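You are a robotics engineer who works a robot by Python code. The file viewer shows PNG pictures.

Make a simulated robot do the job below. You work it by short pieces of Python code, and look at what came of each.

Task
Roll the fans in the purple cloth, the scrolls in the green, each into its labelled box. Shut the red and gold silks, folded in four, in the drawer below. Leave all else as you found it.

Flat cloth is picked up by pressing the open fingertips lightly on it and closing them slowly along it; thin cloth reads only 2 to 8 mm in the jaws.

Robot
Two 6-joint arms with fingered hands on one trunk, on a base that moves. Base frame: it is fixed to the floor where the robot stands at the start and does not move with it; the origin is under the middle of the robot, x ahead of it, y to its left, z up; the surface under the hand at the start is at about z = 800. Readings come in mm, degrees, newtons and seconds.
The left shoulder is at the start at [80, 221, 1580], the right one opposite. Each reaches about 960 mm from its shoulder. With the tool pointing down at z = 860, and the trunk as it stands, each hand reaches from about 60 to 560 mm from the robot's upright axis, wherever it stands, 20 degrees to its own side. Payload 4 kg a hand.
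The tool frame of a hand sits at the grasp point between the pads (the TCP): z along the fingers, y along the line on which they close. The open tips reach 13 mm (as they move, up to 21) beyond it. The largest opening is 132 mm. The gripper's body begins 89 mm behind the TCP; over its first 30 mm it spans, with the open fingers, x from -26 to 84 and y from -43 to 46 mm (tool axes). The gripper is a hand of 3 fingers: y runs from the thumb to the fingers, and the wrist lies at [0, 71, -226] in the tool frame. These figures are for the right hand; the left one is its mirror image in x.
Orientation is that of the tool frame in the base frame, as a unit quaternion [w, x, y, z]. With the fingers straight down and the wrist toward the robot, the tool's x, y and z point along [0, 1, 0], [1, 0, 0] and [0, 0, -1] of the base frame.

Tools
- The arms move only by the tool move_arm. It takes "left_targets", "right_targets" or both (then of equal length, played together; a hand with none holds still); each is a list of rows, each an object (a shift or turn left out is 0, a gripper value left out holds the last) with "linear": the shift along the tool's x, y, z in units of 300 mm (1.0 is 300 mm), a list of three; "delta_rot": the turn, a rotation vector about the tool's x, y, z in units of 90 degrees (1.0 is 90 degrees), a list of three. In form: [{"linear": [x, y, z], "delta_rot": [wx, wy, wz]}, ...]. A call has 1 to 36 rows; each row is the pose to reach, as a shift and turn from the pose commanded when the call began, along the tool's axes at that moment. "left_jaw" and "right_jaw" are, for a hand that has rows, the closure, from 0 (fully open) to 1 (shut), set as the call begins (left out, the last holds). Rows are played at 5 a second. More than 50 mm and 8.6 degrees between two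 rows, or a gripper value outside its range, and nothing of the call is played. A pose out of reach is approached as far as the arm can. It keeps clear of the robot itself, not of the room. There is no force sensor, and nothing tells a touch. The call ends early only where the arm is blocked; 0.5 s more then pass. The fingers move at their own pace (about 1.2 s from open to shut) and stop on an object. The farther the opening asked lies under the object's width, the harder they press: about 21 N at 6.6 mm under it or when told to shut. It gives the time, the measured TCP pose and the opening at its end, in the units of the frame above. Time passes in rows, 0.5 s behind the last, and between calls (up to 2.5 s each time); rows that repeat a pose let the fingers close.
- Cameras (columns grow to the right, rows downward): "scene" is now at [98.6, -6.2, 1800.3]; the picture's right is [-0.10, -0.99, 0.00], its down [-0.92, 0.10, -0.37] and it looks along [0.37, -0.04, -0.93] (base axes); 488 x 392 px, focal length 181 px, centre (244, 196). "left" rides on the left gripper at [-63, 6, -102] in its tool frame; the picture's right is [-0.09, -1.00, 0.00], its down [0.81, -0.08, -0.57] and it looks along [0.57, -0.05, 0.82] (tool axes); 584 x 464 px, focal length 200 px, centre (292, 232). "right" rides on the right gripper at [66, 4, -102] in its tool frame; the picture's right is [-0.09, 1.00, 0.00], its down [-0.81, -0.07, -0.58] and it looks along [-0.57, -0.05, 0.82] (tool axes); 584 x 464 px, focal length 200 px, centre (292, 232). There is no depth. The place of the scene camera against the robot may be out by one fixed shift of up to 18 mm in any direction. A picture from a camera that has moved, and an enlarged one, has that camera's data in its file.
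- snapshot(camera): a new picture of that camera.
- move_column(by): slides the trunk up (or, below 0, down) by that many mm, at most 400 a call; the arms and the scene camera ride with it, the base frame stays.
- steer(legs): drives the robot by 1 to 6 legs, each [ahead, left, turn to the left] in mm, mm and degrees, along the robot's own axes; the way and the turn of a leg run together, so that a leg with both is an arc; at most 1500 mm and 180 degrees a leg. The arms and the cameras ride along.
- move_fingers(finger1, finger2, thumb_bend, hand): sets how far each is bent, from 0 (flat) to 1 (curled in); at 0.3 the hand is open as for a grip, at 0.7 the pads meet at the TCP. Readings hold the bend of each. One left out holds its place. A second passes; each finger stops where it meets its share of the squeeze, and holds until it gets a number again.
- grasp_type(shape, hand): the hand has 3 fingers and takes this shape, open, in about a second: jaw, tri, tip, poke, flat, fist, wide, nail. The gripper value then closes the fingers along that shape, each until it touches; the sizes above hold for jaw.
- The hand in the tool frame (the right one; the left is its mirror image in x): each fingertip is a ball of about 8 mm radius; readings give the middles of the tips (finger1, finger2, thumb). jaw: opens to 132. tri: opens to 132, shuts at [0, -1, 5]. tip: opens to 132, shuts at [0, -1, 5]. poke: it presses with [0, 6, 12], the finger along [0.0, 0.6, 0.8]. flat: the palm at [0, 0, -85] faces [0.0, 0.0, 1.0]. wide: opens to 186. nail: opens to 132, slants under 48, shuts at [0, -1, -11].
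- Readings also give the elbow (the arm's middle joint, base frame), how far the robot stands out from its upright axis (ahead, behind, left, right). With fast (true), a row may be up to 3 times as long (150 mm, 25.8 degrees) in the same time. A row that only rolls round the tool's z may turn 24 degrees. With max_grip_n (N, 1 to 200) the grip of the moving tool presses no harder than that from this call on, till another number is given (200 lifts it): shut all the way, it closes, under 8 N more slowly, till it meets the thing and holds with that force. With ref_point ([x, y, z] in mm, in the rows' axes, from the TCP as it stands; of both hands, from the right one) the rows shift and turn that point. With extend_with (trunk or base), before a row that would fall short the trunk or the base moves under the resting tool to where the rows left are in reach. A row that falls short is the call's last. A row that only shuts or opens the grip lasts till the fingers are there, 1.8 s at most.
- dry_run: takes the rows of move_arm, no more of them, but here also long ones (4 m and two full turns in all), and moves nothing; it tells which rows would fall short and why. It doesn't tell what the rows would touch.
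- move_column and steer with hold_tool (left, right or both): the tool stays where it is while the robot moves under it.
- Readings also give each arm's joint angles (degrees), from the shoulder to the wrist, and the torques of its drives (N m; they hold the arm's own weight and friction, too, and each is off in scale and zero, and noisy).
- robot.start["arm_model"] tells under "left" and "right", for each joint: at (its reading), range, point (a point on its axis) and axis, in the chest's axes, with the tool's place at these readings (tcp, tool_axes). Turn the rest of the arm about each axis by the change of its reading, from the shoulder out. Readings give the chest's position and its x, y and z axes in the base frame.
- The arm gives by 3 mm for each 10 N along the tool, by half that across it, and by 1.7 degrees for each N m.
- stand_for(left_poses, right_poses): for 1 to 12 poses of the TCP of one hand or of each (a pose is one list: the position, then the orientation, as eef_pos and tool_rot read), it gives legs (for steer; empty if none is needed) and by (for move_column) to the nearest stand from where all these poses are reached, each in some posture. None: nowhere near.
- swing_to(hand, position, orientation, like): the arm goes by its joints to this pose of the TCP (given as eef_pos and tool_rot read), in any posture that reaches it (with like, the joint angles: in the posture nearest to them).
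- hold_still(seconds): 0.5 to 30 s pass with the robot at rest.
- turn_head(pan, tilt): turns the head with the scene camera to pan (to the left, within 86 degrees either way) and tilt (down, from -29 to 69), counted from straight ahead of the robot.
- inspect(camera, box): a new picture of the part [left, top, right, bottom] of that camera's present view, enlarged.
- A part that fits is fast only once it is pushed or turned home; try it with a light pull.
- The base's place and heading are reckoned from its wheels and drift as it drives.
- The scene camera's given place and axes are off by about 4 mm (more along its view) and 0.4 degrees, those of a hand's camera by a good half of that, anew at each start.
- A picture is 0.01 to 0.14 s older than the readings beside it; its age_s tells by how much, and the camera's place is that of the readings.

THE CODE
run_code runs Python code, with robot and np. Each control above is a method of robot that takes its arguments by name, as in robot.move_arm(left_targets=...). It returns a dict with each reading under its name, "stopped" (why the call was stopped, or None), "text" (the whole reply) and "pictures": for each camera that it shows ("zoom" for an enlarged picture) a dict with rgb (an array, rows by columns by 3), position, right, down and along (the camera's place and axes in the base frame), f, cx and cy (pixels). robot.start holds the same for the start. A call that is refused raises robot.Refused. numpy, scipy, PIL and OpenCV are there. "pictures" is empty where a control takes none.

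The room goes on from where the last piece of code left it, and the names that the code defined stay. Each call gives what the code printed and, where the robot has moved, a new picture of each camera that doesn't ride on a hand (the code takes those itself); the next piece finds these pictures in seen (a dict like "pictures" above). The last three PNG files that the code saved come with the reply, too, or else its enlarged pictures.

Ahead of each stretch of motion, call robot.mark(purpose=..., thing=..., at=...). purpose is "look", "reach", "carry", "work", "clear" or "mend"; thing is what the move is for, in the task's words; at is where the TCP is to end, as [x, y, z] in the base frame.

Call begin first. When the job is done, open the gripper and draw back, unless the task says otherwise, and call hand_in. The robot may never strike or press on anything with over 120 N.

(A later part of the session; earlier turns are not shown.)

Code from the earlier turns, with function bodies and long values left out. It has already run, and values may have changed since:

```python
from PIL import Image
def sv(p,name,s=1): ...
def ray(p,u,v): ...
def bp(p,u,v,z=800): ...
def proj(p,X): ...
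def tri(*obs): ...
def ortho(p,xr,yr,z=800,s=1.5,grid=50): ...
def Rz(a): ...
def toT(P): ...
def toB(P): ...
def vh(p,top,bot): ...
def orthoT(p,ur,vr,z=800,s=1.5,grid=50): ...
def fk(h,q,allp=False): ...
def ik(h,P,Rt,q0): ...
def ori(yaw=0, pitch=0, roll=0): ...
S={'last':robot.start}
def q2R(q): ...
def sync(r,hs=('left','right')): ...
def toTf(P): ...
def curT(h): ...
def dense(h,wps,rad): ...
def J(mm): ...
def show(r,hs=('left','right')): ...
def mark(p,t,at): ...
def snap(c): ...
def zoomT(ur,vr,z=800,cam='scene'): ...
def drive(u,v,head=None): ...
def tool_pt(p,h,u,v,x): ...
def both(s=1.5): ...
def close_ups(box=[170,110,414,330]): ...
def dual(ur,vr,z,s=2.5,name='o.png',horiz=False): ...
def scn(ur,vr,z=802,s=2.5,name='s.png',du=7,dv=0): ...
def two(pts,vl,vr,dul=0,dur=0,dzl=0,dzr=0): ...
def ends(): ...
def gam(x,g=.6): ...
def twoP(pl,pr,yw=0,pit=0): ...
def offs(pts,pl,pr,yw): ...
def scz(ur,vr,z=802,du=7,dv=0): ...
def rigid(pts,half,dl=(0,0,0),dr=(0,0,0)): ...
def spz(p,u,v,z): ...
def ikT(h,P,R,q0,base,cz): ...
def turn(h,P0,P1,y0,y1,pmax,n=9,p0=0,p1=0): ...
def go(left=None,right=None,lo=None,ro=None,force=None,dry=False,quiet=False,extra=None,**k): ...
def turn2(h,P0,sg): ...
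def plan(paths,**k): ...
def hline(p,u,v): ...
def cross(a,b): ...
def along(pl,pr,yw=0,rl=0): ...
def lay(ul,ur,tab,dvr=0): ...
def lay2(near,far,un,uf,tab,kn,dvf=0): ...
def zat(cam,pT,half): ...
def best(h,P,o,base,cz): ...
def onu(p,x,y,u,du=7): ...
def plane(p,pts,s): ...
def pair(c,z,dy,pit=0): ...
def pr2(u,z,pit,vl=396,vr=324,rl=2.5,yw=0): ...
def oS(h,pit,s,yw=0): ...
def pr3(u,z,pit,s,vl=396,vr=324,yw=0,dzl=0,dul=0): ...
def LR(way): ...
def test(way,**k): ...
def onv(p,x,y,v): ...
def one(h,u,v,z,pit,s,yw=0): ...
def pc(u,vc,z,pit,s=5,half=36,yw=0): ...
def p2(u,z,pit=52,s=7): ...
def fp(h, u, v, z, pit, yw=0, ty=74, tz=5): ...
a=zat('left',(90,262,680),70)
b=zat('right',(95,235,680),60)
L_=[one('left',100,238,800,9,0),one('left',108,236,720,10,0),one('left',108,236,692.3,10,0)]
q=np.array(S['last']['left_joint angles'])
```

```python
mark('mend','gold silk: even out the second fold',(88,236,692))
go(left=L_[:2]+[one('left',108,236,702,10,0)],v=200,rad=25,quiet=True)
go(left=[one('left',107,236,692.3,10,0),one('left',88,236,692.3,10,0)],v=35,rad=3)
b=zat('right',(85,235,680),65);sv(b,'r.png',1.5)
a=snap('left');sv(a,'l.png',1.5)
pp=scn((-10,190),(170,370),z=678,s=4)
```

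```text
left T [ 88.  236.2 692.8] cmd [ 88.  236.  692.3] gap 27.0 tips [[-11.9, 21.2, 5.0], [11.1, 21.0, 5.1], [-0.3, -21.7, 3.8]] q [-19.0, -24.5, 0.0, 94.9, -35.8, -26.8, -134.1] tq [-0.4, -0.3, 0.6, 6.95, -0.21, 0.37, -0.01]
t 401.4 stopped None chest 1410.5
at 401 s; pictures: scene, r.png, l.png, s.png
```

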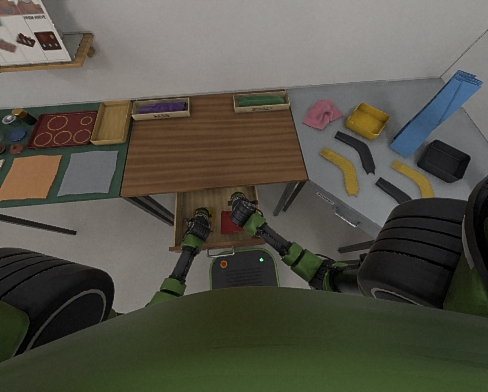

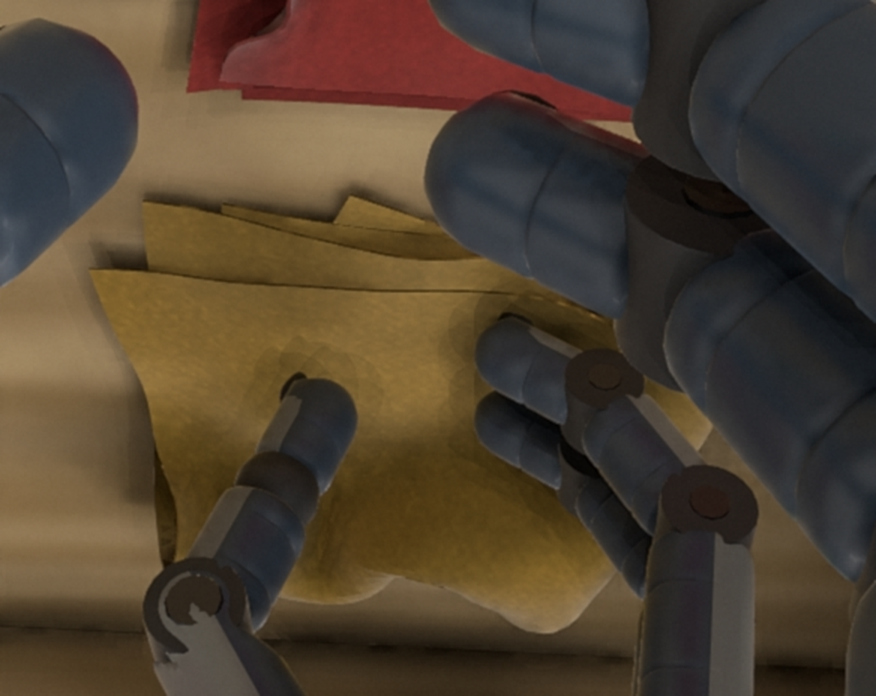

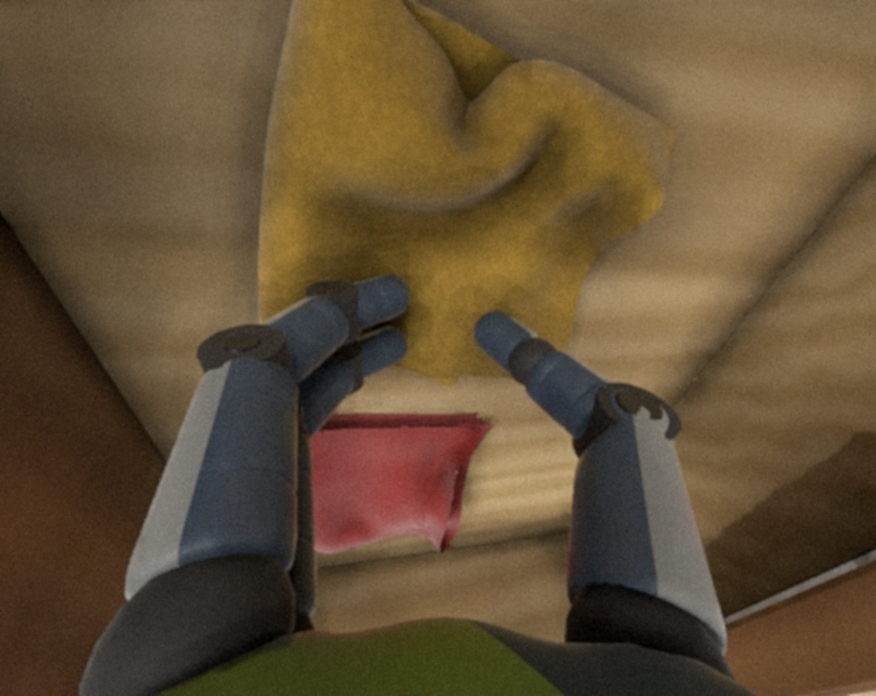

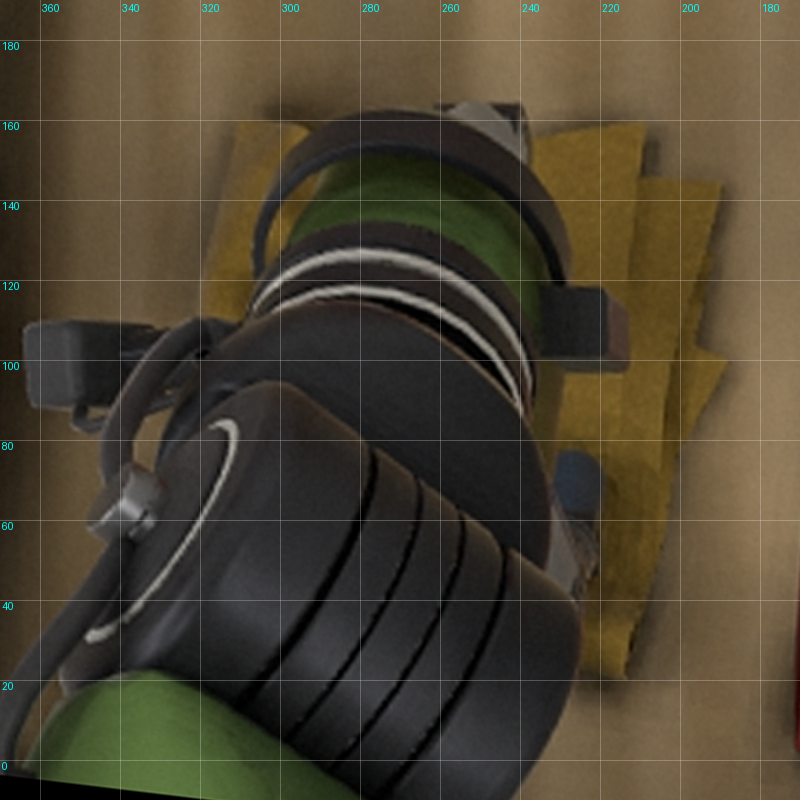

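```python
mark('mend','gold silk: even out the second fold',(74,236,691))
go(left=[one('left',88,236,690.7,10,0),one('left',74,236,690.7,10,0)],v=25,rad=1)
b=zat('right',(85,235,680),65);sv(b,'r.png',1.5)
a=snap('left');sv(a,'l.png',1.5)
pp=scn((-10,190),(170,370),z=678,s=4)
```

```text
left T [ 73.4 236.5 691.4] cmd [ 74.  236.  690.7] gap 27.0 tips [[-11.9, 21.2, 5.0], [11.1, 21.0, 5.1], [-0.3, -21.7, 3.8]] q [-20.5, -26.2, 0.0, 95.7, -38.5, -26.9, -130.5] tq [-0.85, -0.71, 0.61, 6.88, -0.26, 0.31, 0.0]
t 402.5 stopped None chest 1410.5
at 403 s; pictures: scene, r.png, l.png, s.png
```

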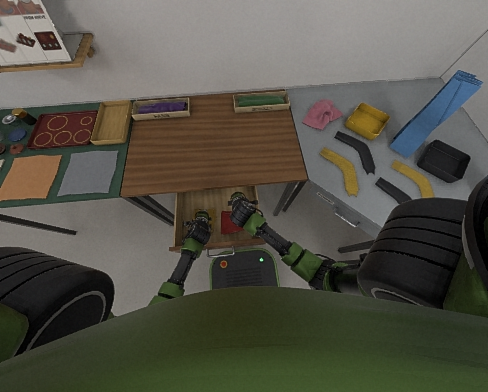

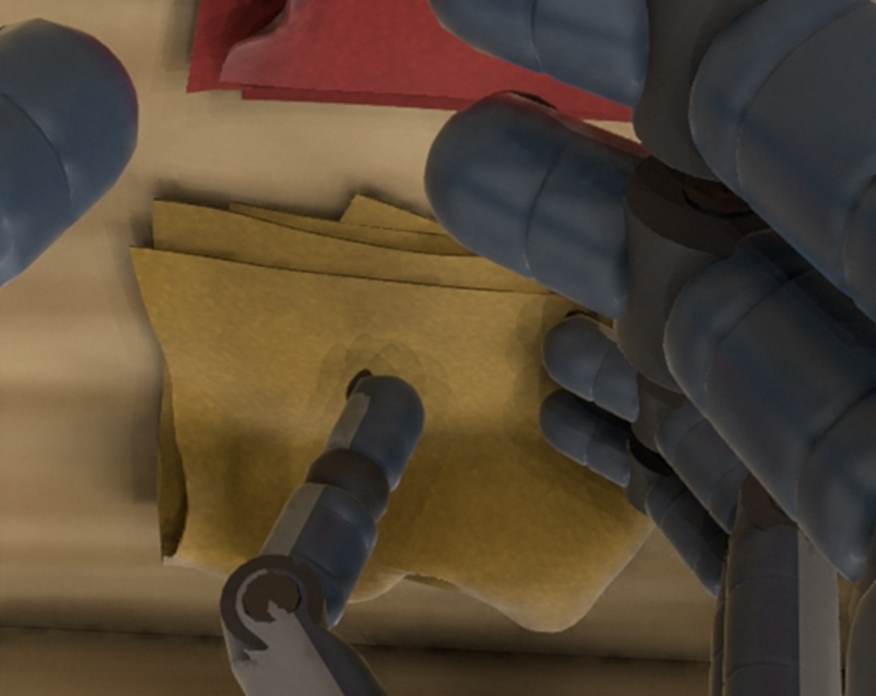

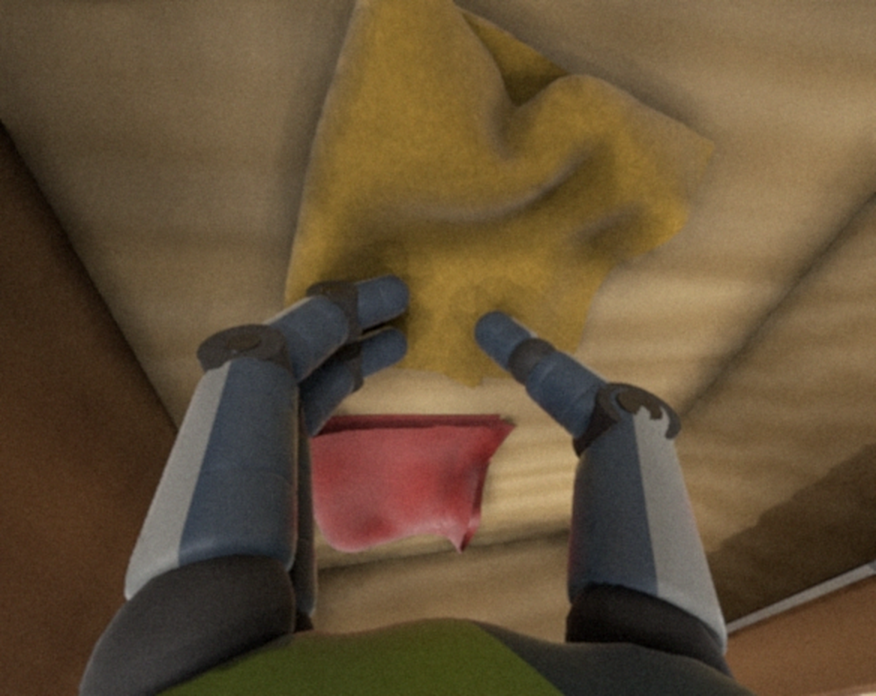

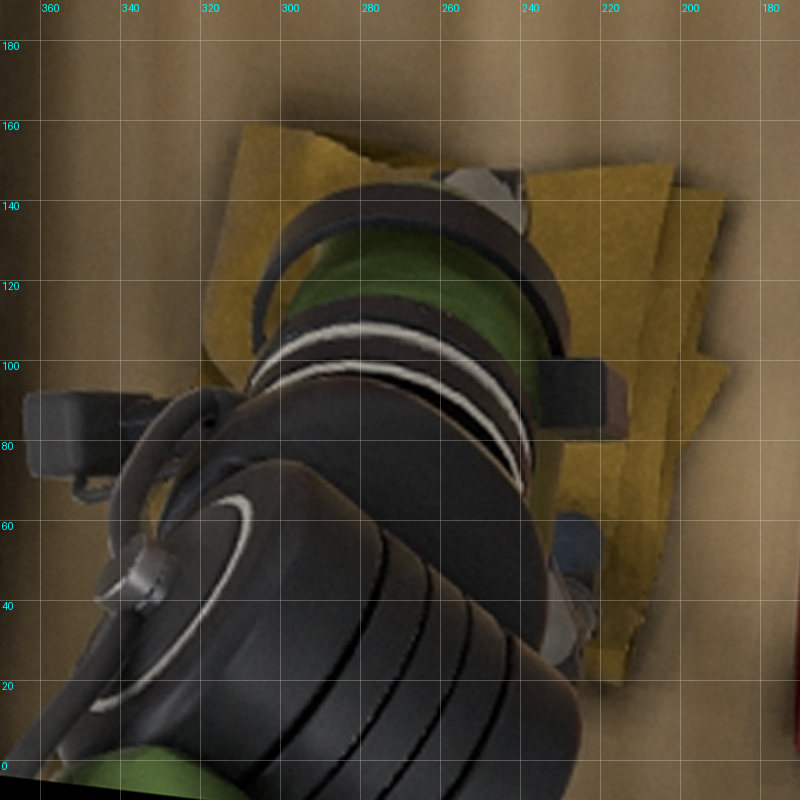

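```python
mark('mend','gold silk: even out the second fold',(56,239,691))
go(left=[one('left',56,239,690.7,10,0)],v=25,rad=1)
b=zat('right',(85,235,680),65);sv(b,'r.png',1.5)
a=snap('left');sv(a,'l.png',1.5)
pp=scn((-10,190),(170,370),z=678,s=4)
```

```text
left T [ 56.3 239.2 691.7] cmd [ 56.  239.  690.7] gap 27.2 tips [[-11.9, 21.2, 5.0], [11.1, 21.0, 5.1], [-0.3, -21.7, 3.8]] q [-21.9, -28.6, 0.0, 97.0, -41.3, -26.9, -126.8] tq [-0.24, -1.21, 0.36, 6.53, -0.24, 0.3, -0.05]
t 403.7 stopped None chest 1410.5
at 404 s; pictures: scene, r.png, l.png, s.png
```

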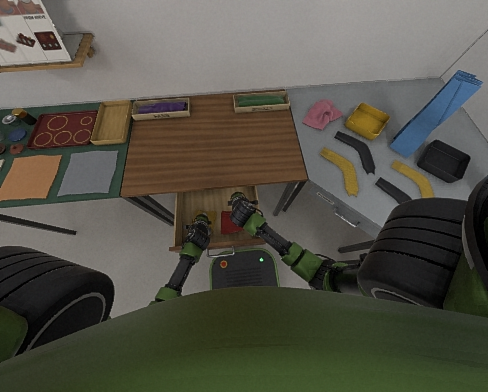

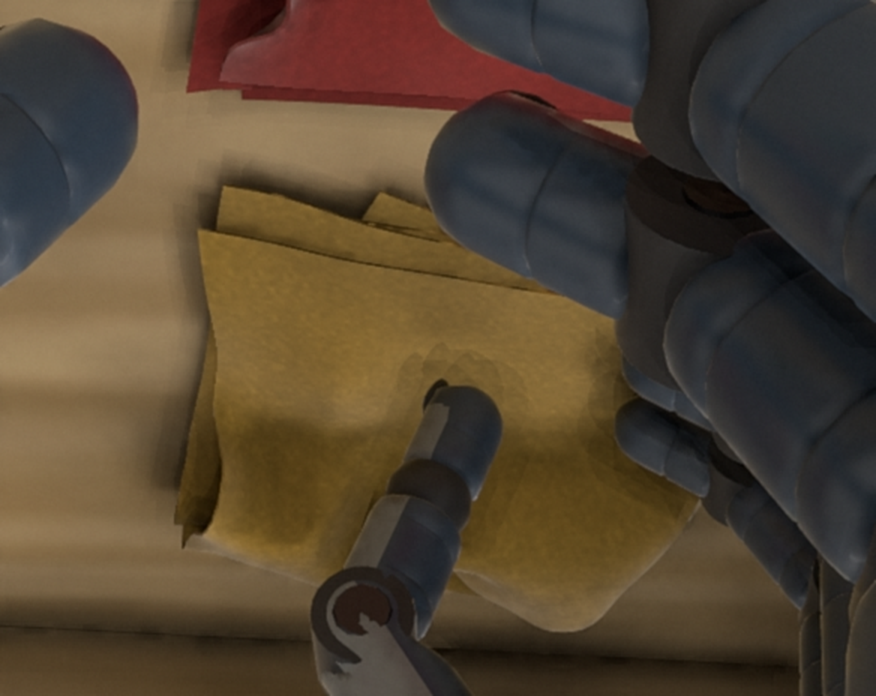

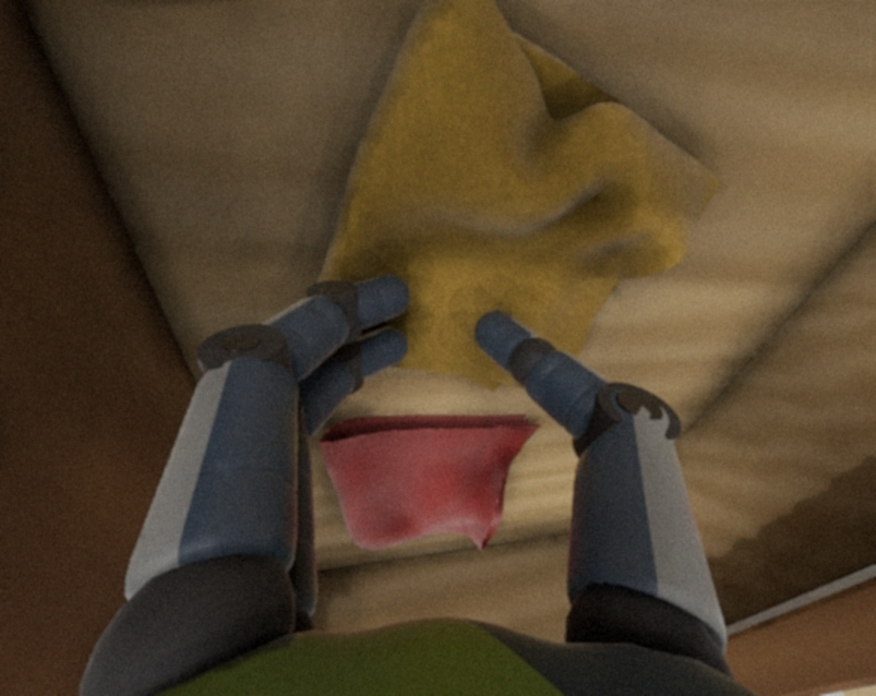

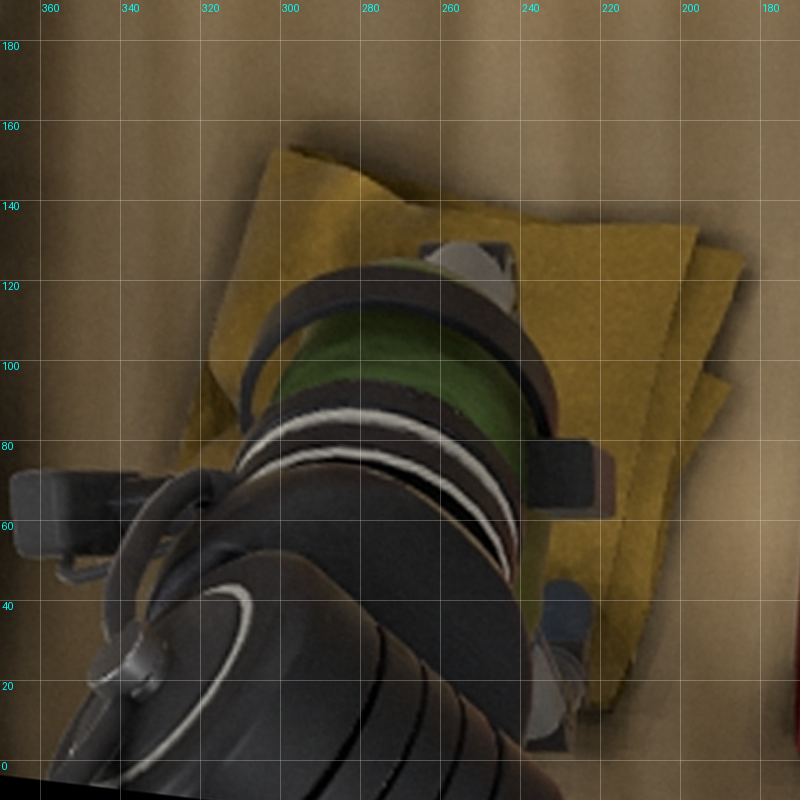

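```python
mark('mend','gold silk: even out the second fold',(47,241,691))
go(left=[one('left',47,241,690.7,10,0)],v=25,rad=1,quiet=True)
L_=[one('left',47,241,715,10,0),one('left',58,244,800,10,0),one('left',70,246,880,10,0)]
r=go(left=L_,v=200,dry=True)
mark('clear','gold silk',(70,246,880))
go(left=L_,v=200,acc=300)
b=zat('right',(75,235,680),65);sv(b,'r.png',1.5)
a=zat('left',(75,258,680),90);sv(a,'l.png',1.5)
pp=scn((-20,180),(170,370),z=678,s=4)
```

```text
7 rows every row is in reach
left fingertips at the last pose, as now bent (base frame): [[121.0, 233.0, 872.0], [114.0, 210.0, 872.0], [158.0, 209.0, 880.0]]
left T [ 69.1 246.  880.7] cmd [ 70. 246. 880.] gap 27.2 tips [[-11.9, 21.2, 5.0], [11.1, 21.0, 5.1], [-0.3, -21.7, 3.8]] q [-18.0, -33.6, 0.0, 132.2, -18.5, -51.9, -155.8] tq [0.01, -1.1, 0.18, 7.6, -0.08, 0.38, -0.09]
t 407.0 stopped None chest 1410.5
at 407 s; pictures: scene, r.png, l.png, s.png
```

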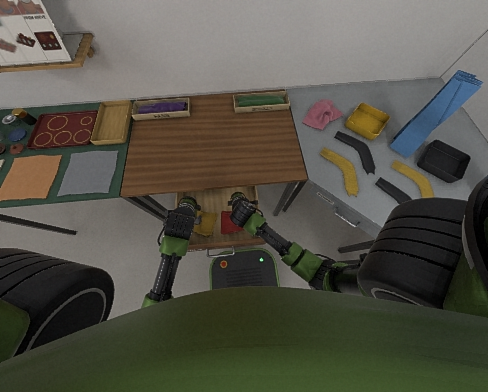

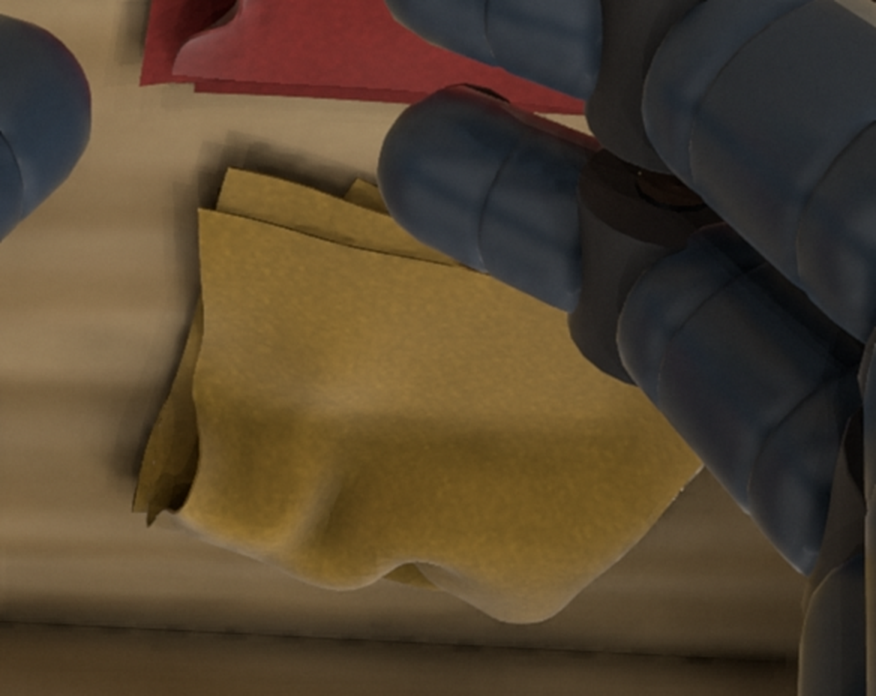

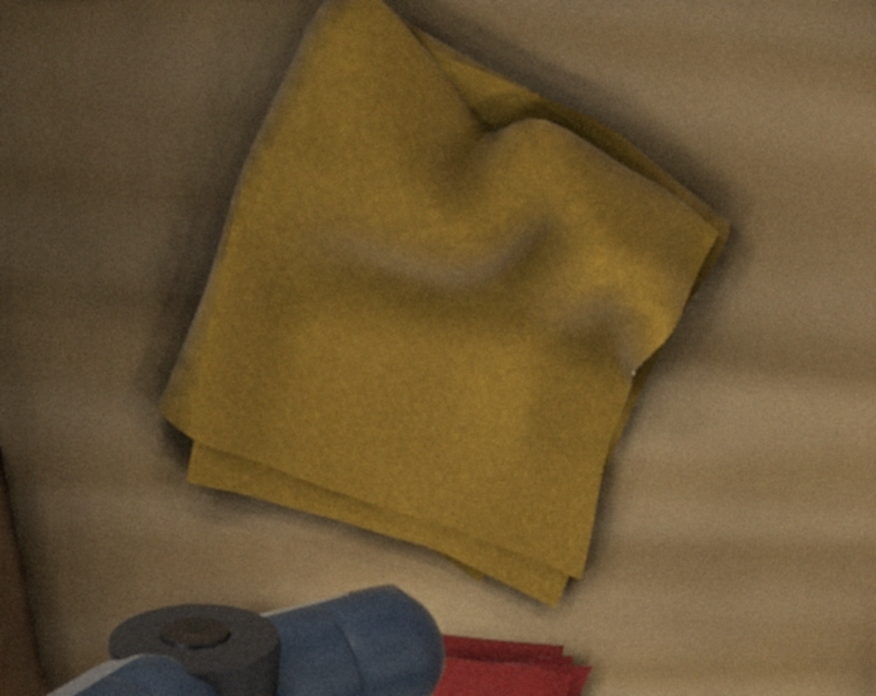

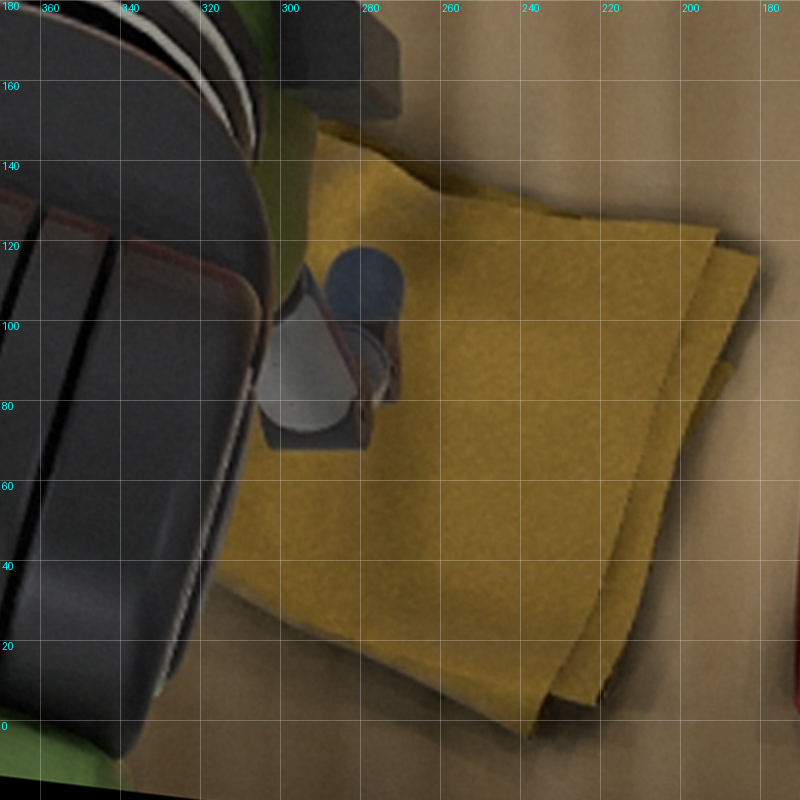

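```python
a=snap('left');sv(a,'l.png',1.5)
p1=orthoT(a,(-140,0),(60,280),z=705,s=3,grid=20)
pp=dict(zoomT((-140,0),(60,280),705));pp['position']=np.array(pp['position'])+toB([7,0,0])
p2=orthoT(pp,(-140,0),(60,280),z=705,s=3,grid=20)
Image.fromarray(np.hstack([np.array(p1),np.array(p2)])).save('o.png')
dual((150,290),(0,300),800,2,name='e.png',horiz=True)
```

```text
at 407 s; pictures: l.png, o.png, e.png
```

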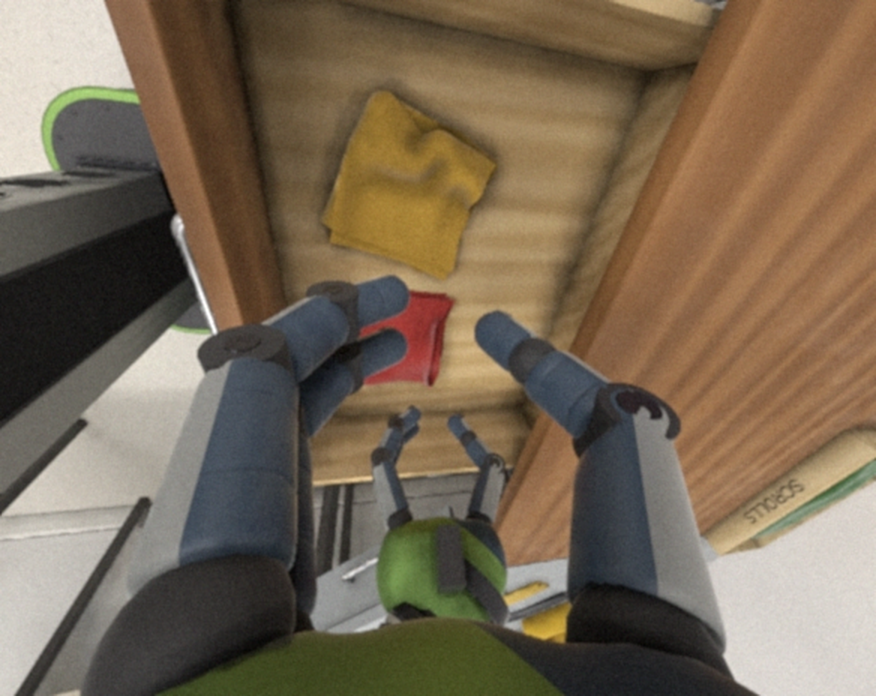

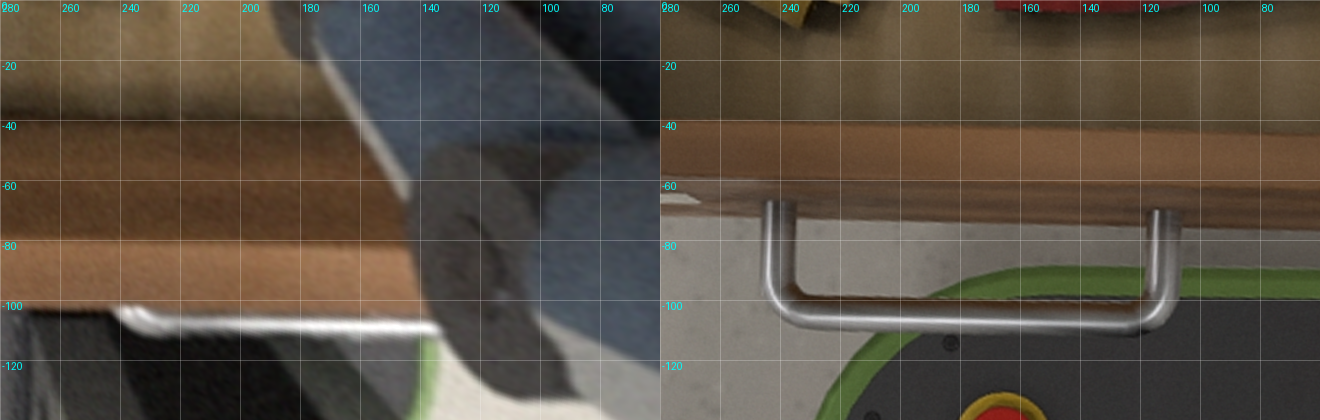

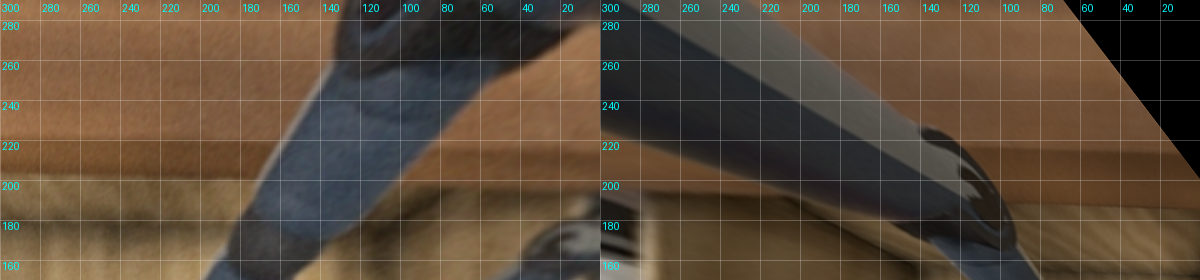

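```python
VP=146
appR=[one('right',70,95,835,14,3),fp('right',-70,135,825,26),fp('right',-132,VP,795,32),fp('right',-130,VP,690,35)]
appL=[one('left',62,247,905,11,0),one('left',54,248,930,12,0),one('left',48,249,950,13,0),one('left',45,250,960,14,0)]
push=[fp('right',-90,VP,690,40),fp('right',20,VP,690,54),fp('right',105,VP-3,690,62),fp('right',175,VP-4,690,62)]
go(left=appL,right=appR,v=200,dry=True)
go(right=appR+push,v=260,dry=True)
q=np.array(S['last']['right_joint angles'])
for P,R_ in appR+push:
    res=ikT('right',P,R_,q,(-279,80),1410);q=res[0];print(np.round(P),res)
```

```text
11 rows every row is in reach
left fingertips at the last pose, as now bent (base frame): [[98.0, 244.0, 950.0], [92.0, 221.0, 950.0], [135.0, 220.0, 962.0]]
right fingertips at the last pose, as now bent (base frame): [[-45.0, 152.0, 720.0], [-38.0, 175.0, 720.0], [-9.0, 154.0, 746.0]]
15 rows every row is in reach
right fingertips at the last pose, as now bent (base frame): [[229.0, 68.0, 737.0], [235.0, 91.0, 737.0], [250.0, 74.0, 775.0]]
[ 70  95 835] (array([ -57.,  -17.,    0.,  113.,  -46.,  -65., -114.]), 0.0)
[ -6. 135. 862.] (array([-83., -16.,   0., 111., -65., -86., -98.]), 0.0)
[-72. 146. 838.] (array([-100.,  -13.,    0.,  102.,  -71.,  -99.,  -86.]), 0.0)
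[-72. 146. 737.] (array([-102.,   -8.,    0.,   78.,  -72.,  -95.,  -68.]), 0.0)
[-37. 146. 741.] (array([-97.,  -8.,   0.,  75., -78., -93., -67.]), 0.0)
[ 59. 146. 753.] (array([-83.,  -4.,   0.,  63., -97., -86., -59.]), 0.0)
[135. 143. 758.] (array([ -70.,    2.,    0.,   51., -112.,  -82.,  -49.]), 0.0)
[205. 142. 758.] (array([ -59.,    8.,    0.,   43., -120.,  -74.,  -44.]), 0.0)
at 407 s; pictures: scene
```

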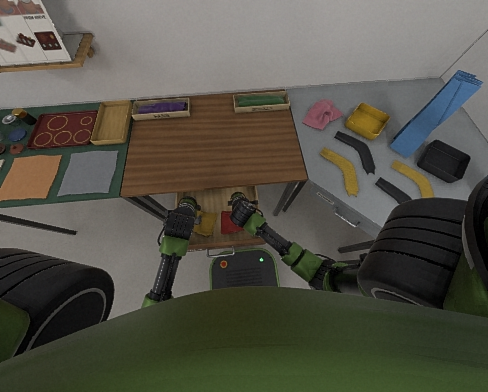

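```python
mark('reach','SILKS drawer handle',appR[-1][0])
go(left=appL,right=appR,ro=132,v=190,acc=400)
both(1.5)
p=zoomT((-160,240),(-40,390),z=700);sv(p,'s.png',1.5)
```

```text
left T [ 44.  249.7 960.5] cmd [ 45. 250. 960.] gap 27.2 tips [[-11.9, 21.2, 5.0], [11.1, 21.0, 5.1], [-0.3, -21.7, 3.8]] q [-21.9, -39.3, 0.0, 146.7, -21.8, -57.6, -153.8] tq [-0.28, -3.84, 0.4, 7.69, -0.26, 0.48, 0.01]
right T [-71.9 146.2 737.1] cmd [-72.3 146.  736.5] gap 131.9 tips [[11.6, 73.8, 5.8], [-12.0, 74.2, 6.8], [-0.4, -74.4, 4.2]] q [-101.5, -8.2, 0.0, 78.2, -72.2, -94.5, -68.0] tq [-1.9, 6.19, -0.45, 5.66, -0.8, -0.36, 0.03]
t 409.7 stopped None chest 1410.5
at 410 s; pictures: scene, l.png, r.png, s.png
```

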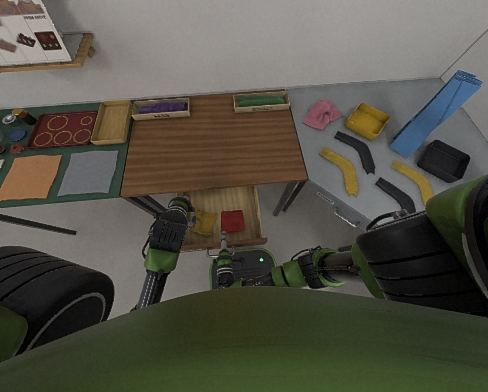

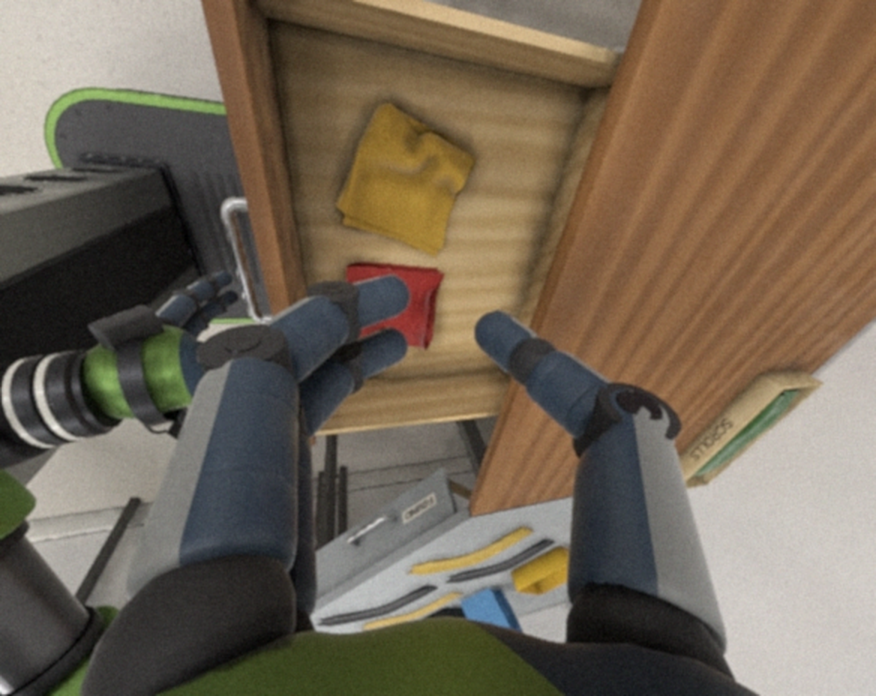

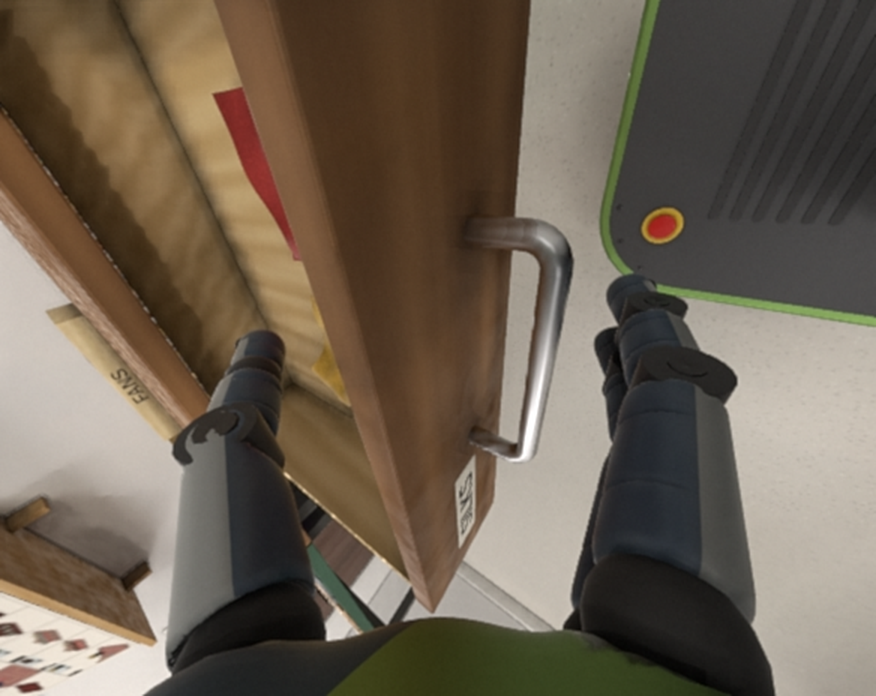

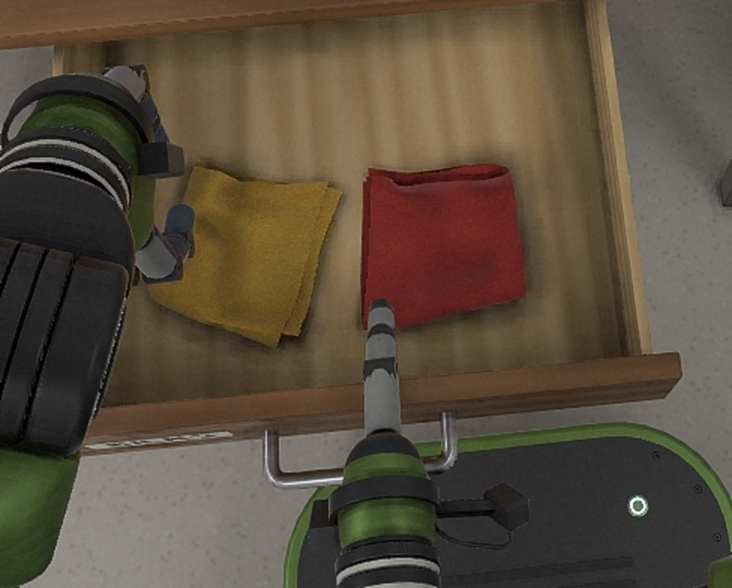

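```python
a=snap('left');b=snap('right')
X,e=tri((a,231/1.5,208/1.5),(b,524/1.5,454/1.5),(p,275/1.5,479/1.5));print(toT(X).round(0),e)
X,e=tri((a,231/1.5,208/1.5),(b,524/1.5,454/1.5));print(toT(X).round(0),e)
print(onv(b,553/1.5,245/1.5,115),onv(b,524/1.5,454/1.5,238))
```

```text
[-103.  238.  706.] [3.7, 2.0, 5.0]
[-100.  237.  707.] [1.3, 1.3]
[-104.6  115.   711.2] [-101.6  238.   706.9]
at 410 s; pictures: none, as the robot has not moved
```

```python
mark('work','SILKS drawer: push shut',push[-1][0])
go(right=push,v=115,acc=160)
both(1.5)
p=zoomT((80,330),(-60,420),z=740);sv(p,'s.png',1.5)
```

```text
right T [205.5 141.9 756.7] cmd [205.3 142.  757.7] gap 131.9 tips [[13.0, 72.4, 4.0], [-12.0, 74.2, 6.8], [-0.4, -74.4, 4.2]] q [-58.7, 8.1, 0.0, 43.3, -120.4, -73.6, -43.5] tq [-0.63, 12.91, -0.59, 6.34, -1.36, -1.31, 0.02]
t 413.2 stopped None chest 1410.5
at 413 s; pictures: scene, l.png, r.png, s.png
```

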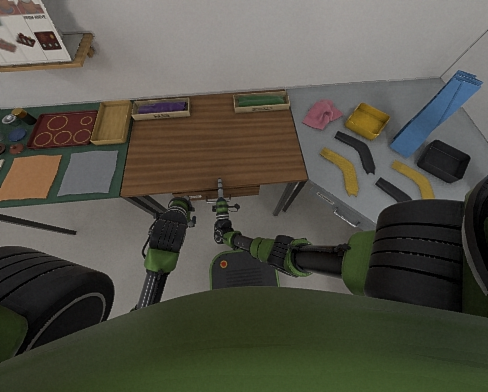

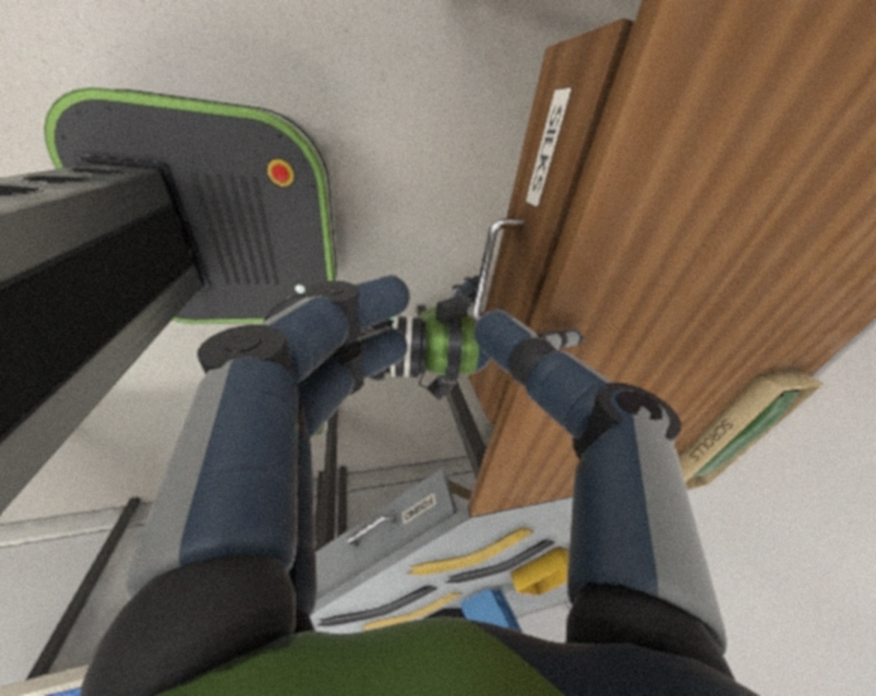

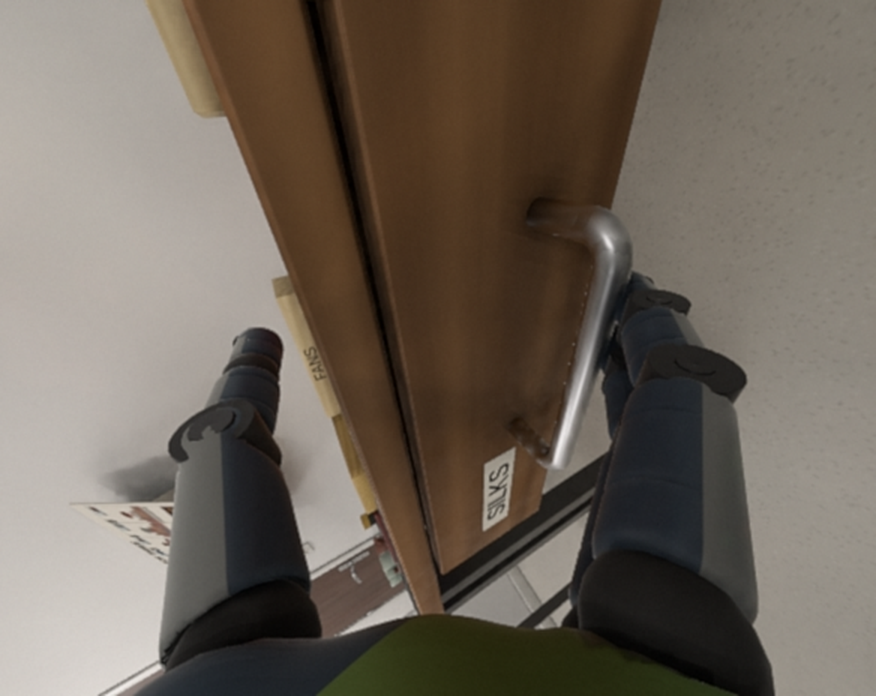

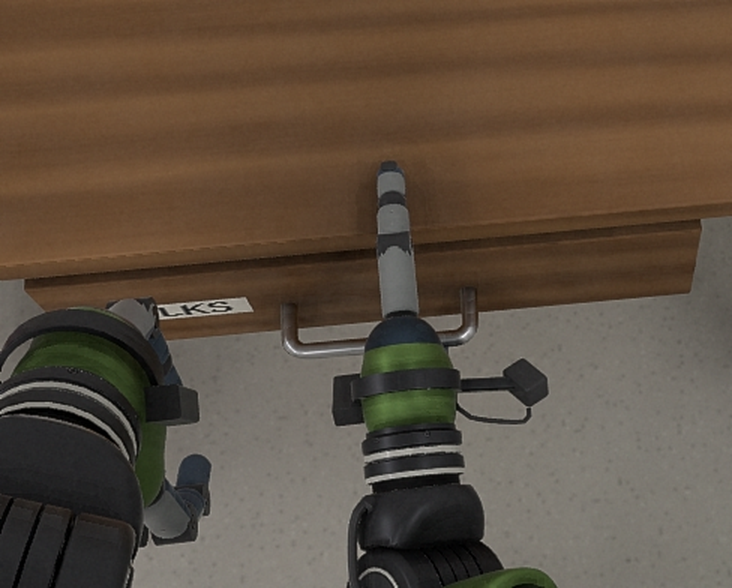

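```python
def barpos():
    a=snap('left');b=snap('right')
    za=zat('left',(200,236,707),40);zb=zat('right',(200,150,720),110)
    sv(za,'l.png',1.3);sv(zb,'r.png',1.3);return za,zb
a=snap('left');b=snap('right')
X,e=tri((a,496/1.5,226/1.5),(b,558/1.5,461/1.5));print('bar corner',toT(X).round(1),e)
X,e=tri((a,523/1.5,223/1.5),(b,517/1.5,425/1.5));print('post foot',toT(X).round(1),e)
X,e=tri((a,622/1.5,19/1.5),(b,442/1.5,572/1.5));print('front top-left',toT(X).round(1),e)
za,zb=barpos()
```

```text
bar corner [178.8 231.3 705.5] [2.0, 2.0]
post foot [213.8 236.2 704.8] [2.3, 2.3]
front top-left [218.2 397.3 772.2] [0.2, 0.2]
at 413 s; pictures: l.png, r.png
```

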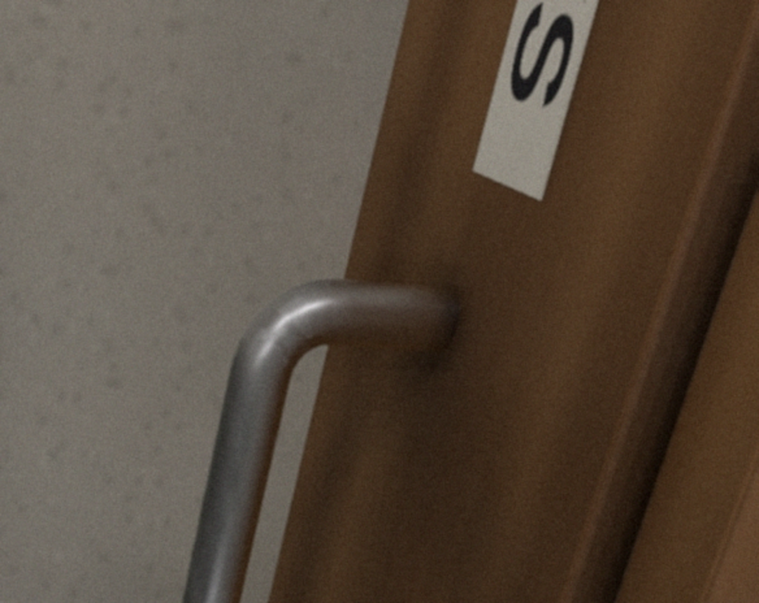

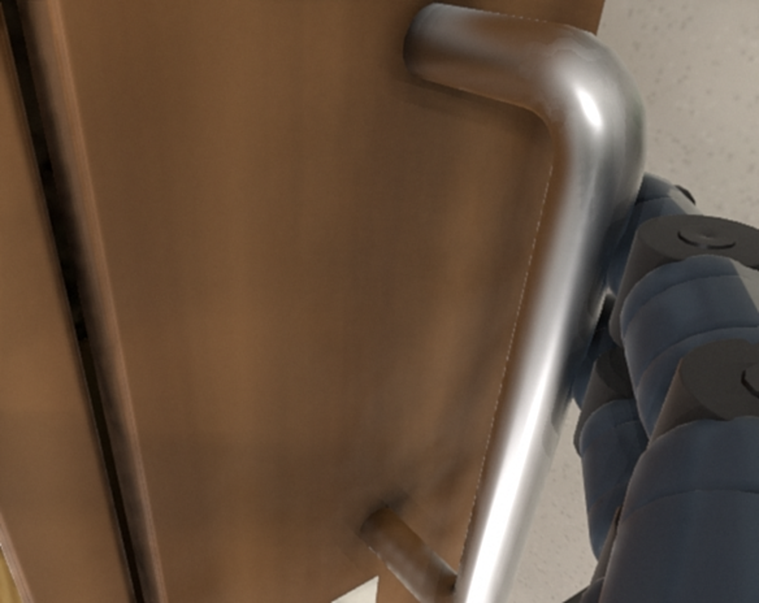

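```python
w=fp('right',194,VP-4.4,690,62)
mark('work','SILKS drawer: push shut',w[0])
go(right=[w],v=25)
both(1.5)
```

```text
right T [224.6 141.6 756.9] cmd [224.3 141.6 757.7] gap 131.2 tips [[11.5, 74.1, 4.8], [-11.9, 73.6, 5.2], [-0.4, -74.4, 4.2]] q [-56.0, 10.3, 0.0, 40.3, -122.6, -72.3, -41.7] tq [-0.67, 13.27, -0.24, 7.11, -1.16, -1.18, -0.03]
t 414.6 stopped None chest 1410.5
at 415 s; pictures: scene, l.png, r.png
```

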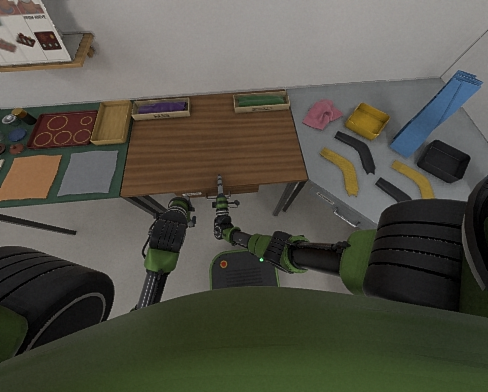

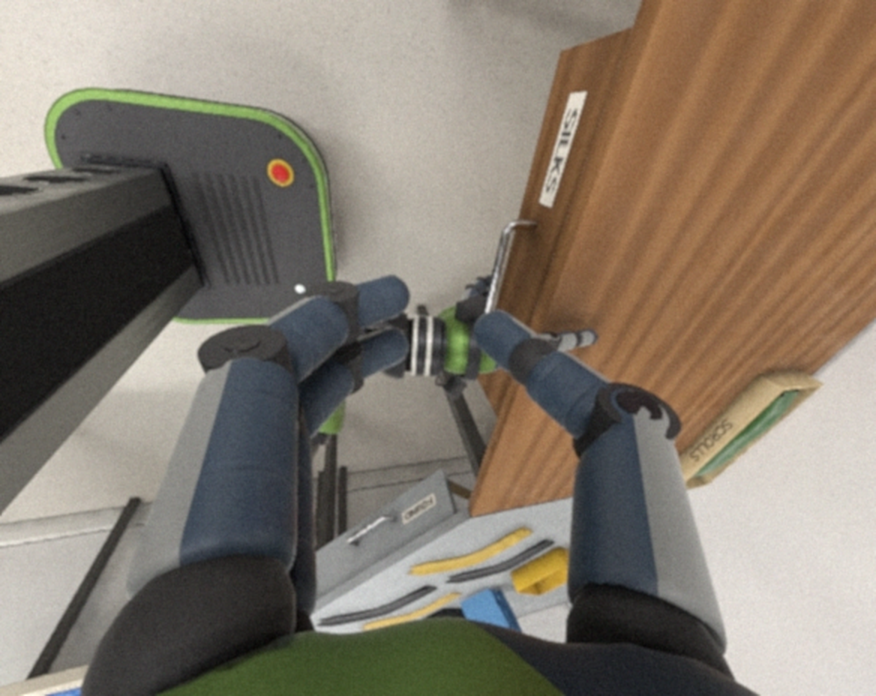

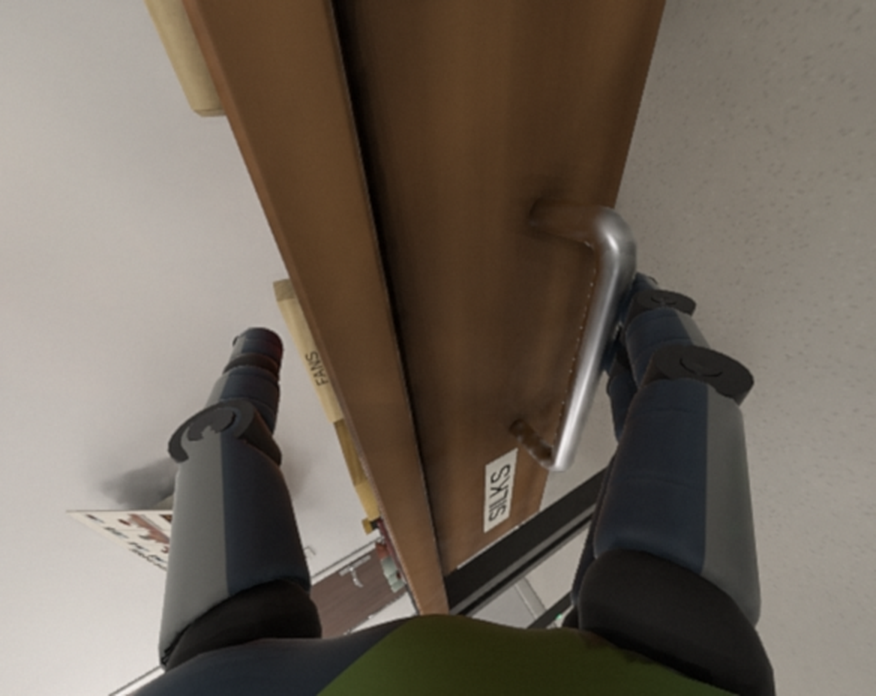

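```python
def lab():
    z=robot.inspect(camera='left',box=[330,20,430,170])['pictures']['zoom'];return z
z0=lab()
w=fp('right',198,VP-4.5,690,62)
go(right=[w],v=20)
z1=lab()
import cv2
g0=cv2.cvtColor(np.array(z0['rgb'],np.uint8),cv2.COLOR_RGB2GRAY).astype(np.float32);g1=cv2.cvtColor(np.array(z1['rgb'],np.uint8),cv2.COLOR_RGB2GRAY).astype(np.float32)
def cen(g):
    m=g>0.75*np.percentile(g,99.5)
    m[:,:int(g.shape[1]*.27)]=False;m[int(g.shape[0]*.82):]=False
    n,l,st,c=cv2.connectedComponentsWithStats(m.astype(np.uint8));k=1+np.argmax(st[1:,4]);return c[k],st[k]
print(g0.shape,cen(g0),cen(g1),z0['f'])
Image.fromarray(np.hstack([z0['rgb'],z1['rgb']]).astype(np.uint8)).save('o.png')
sv(snap('right'),'r.png',1.5)
```

```text
right T [226.8 141.8 756.5] cmd [228.3 141.5 757.7] gap 131.9 tips [[11.9, 76.1, 4.8], [-11.2, 75.4, 5.0], [-0.4, -74.4, 4.2]] q [-55.6, 10.5, 0.0, 40.1, -122.7, -71.7, -41.7] tq [-0.28, 14.69, -0.39, 7.09, -1.4, -1.62, -0.07]
t 415.5 stopped None chest 1410.5
(464, 584) (array([276.75076864, 239.02997694]), array([ 229,  128,   97,  237, 5204], dtype=int32)) (array([277.09932757, 239.0728146 ]), array([ 230,  128,   96,  237, 5205], dtype=int32)) 619.4
at 415 s; pictures: scene, o.png, r.png
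```

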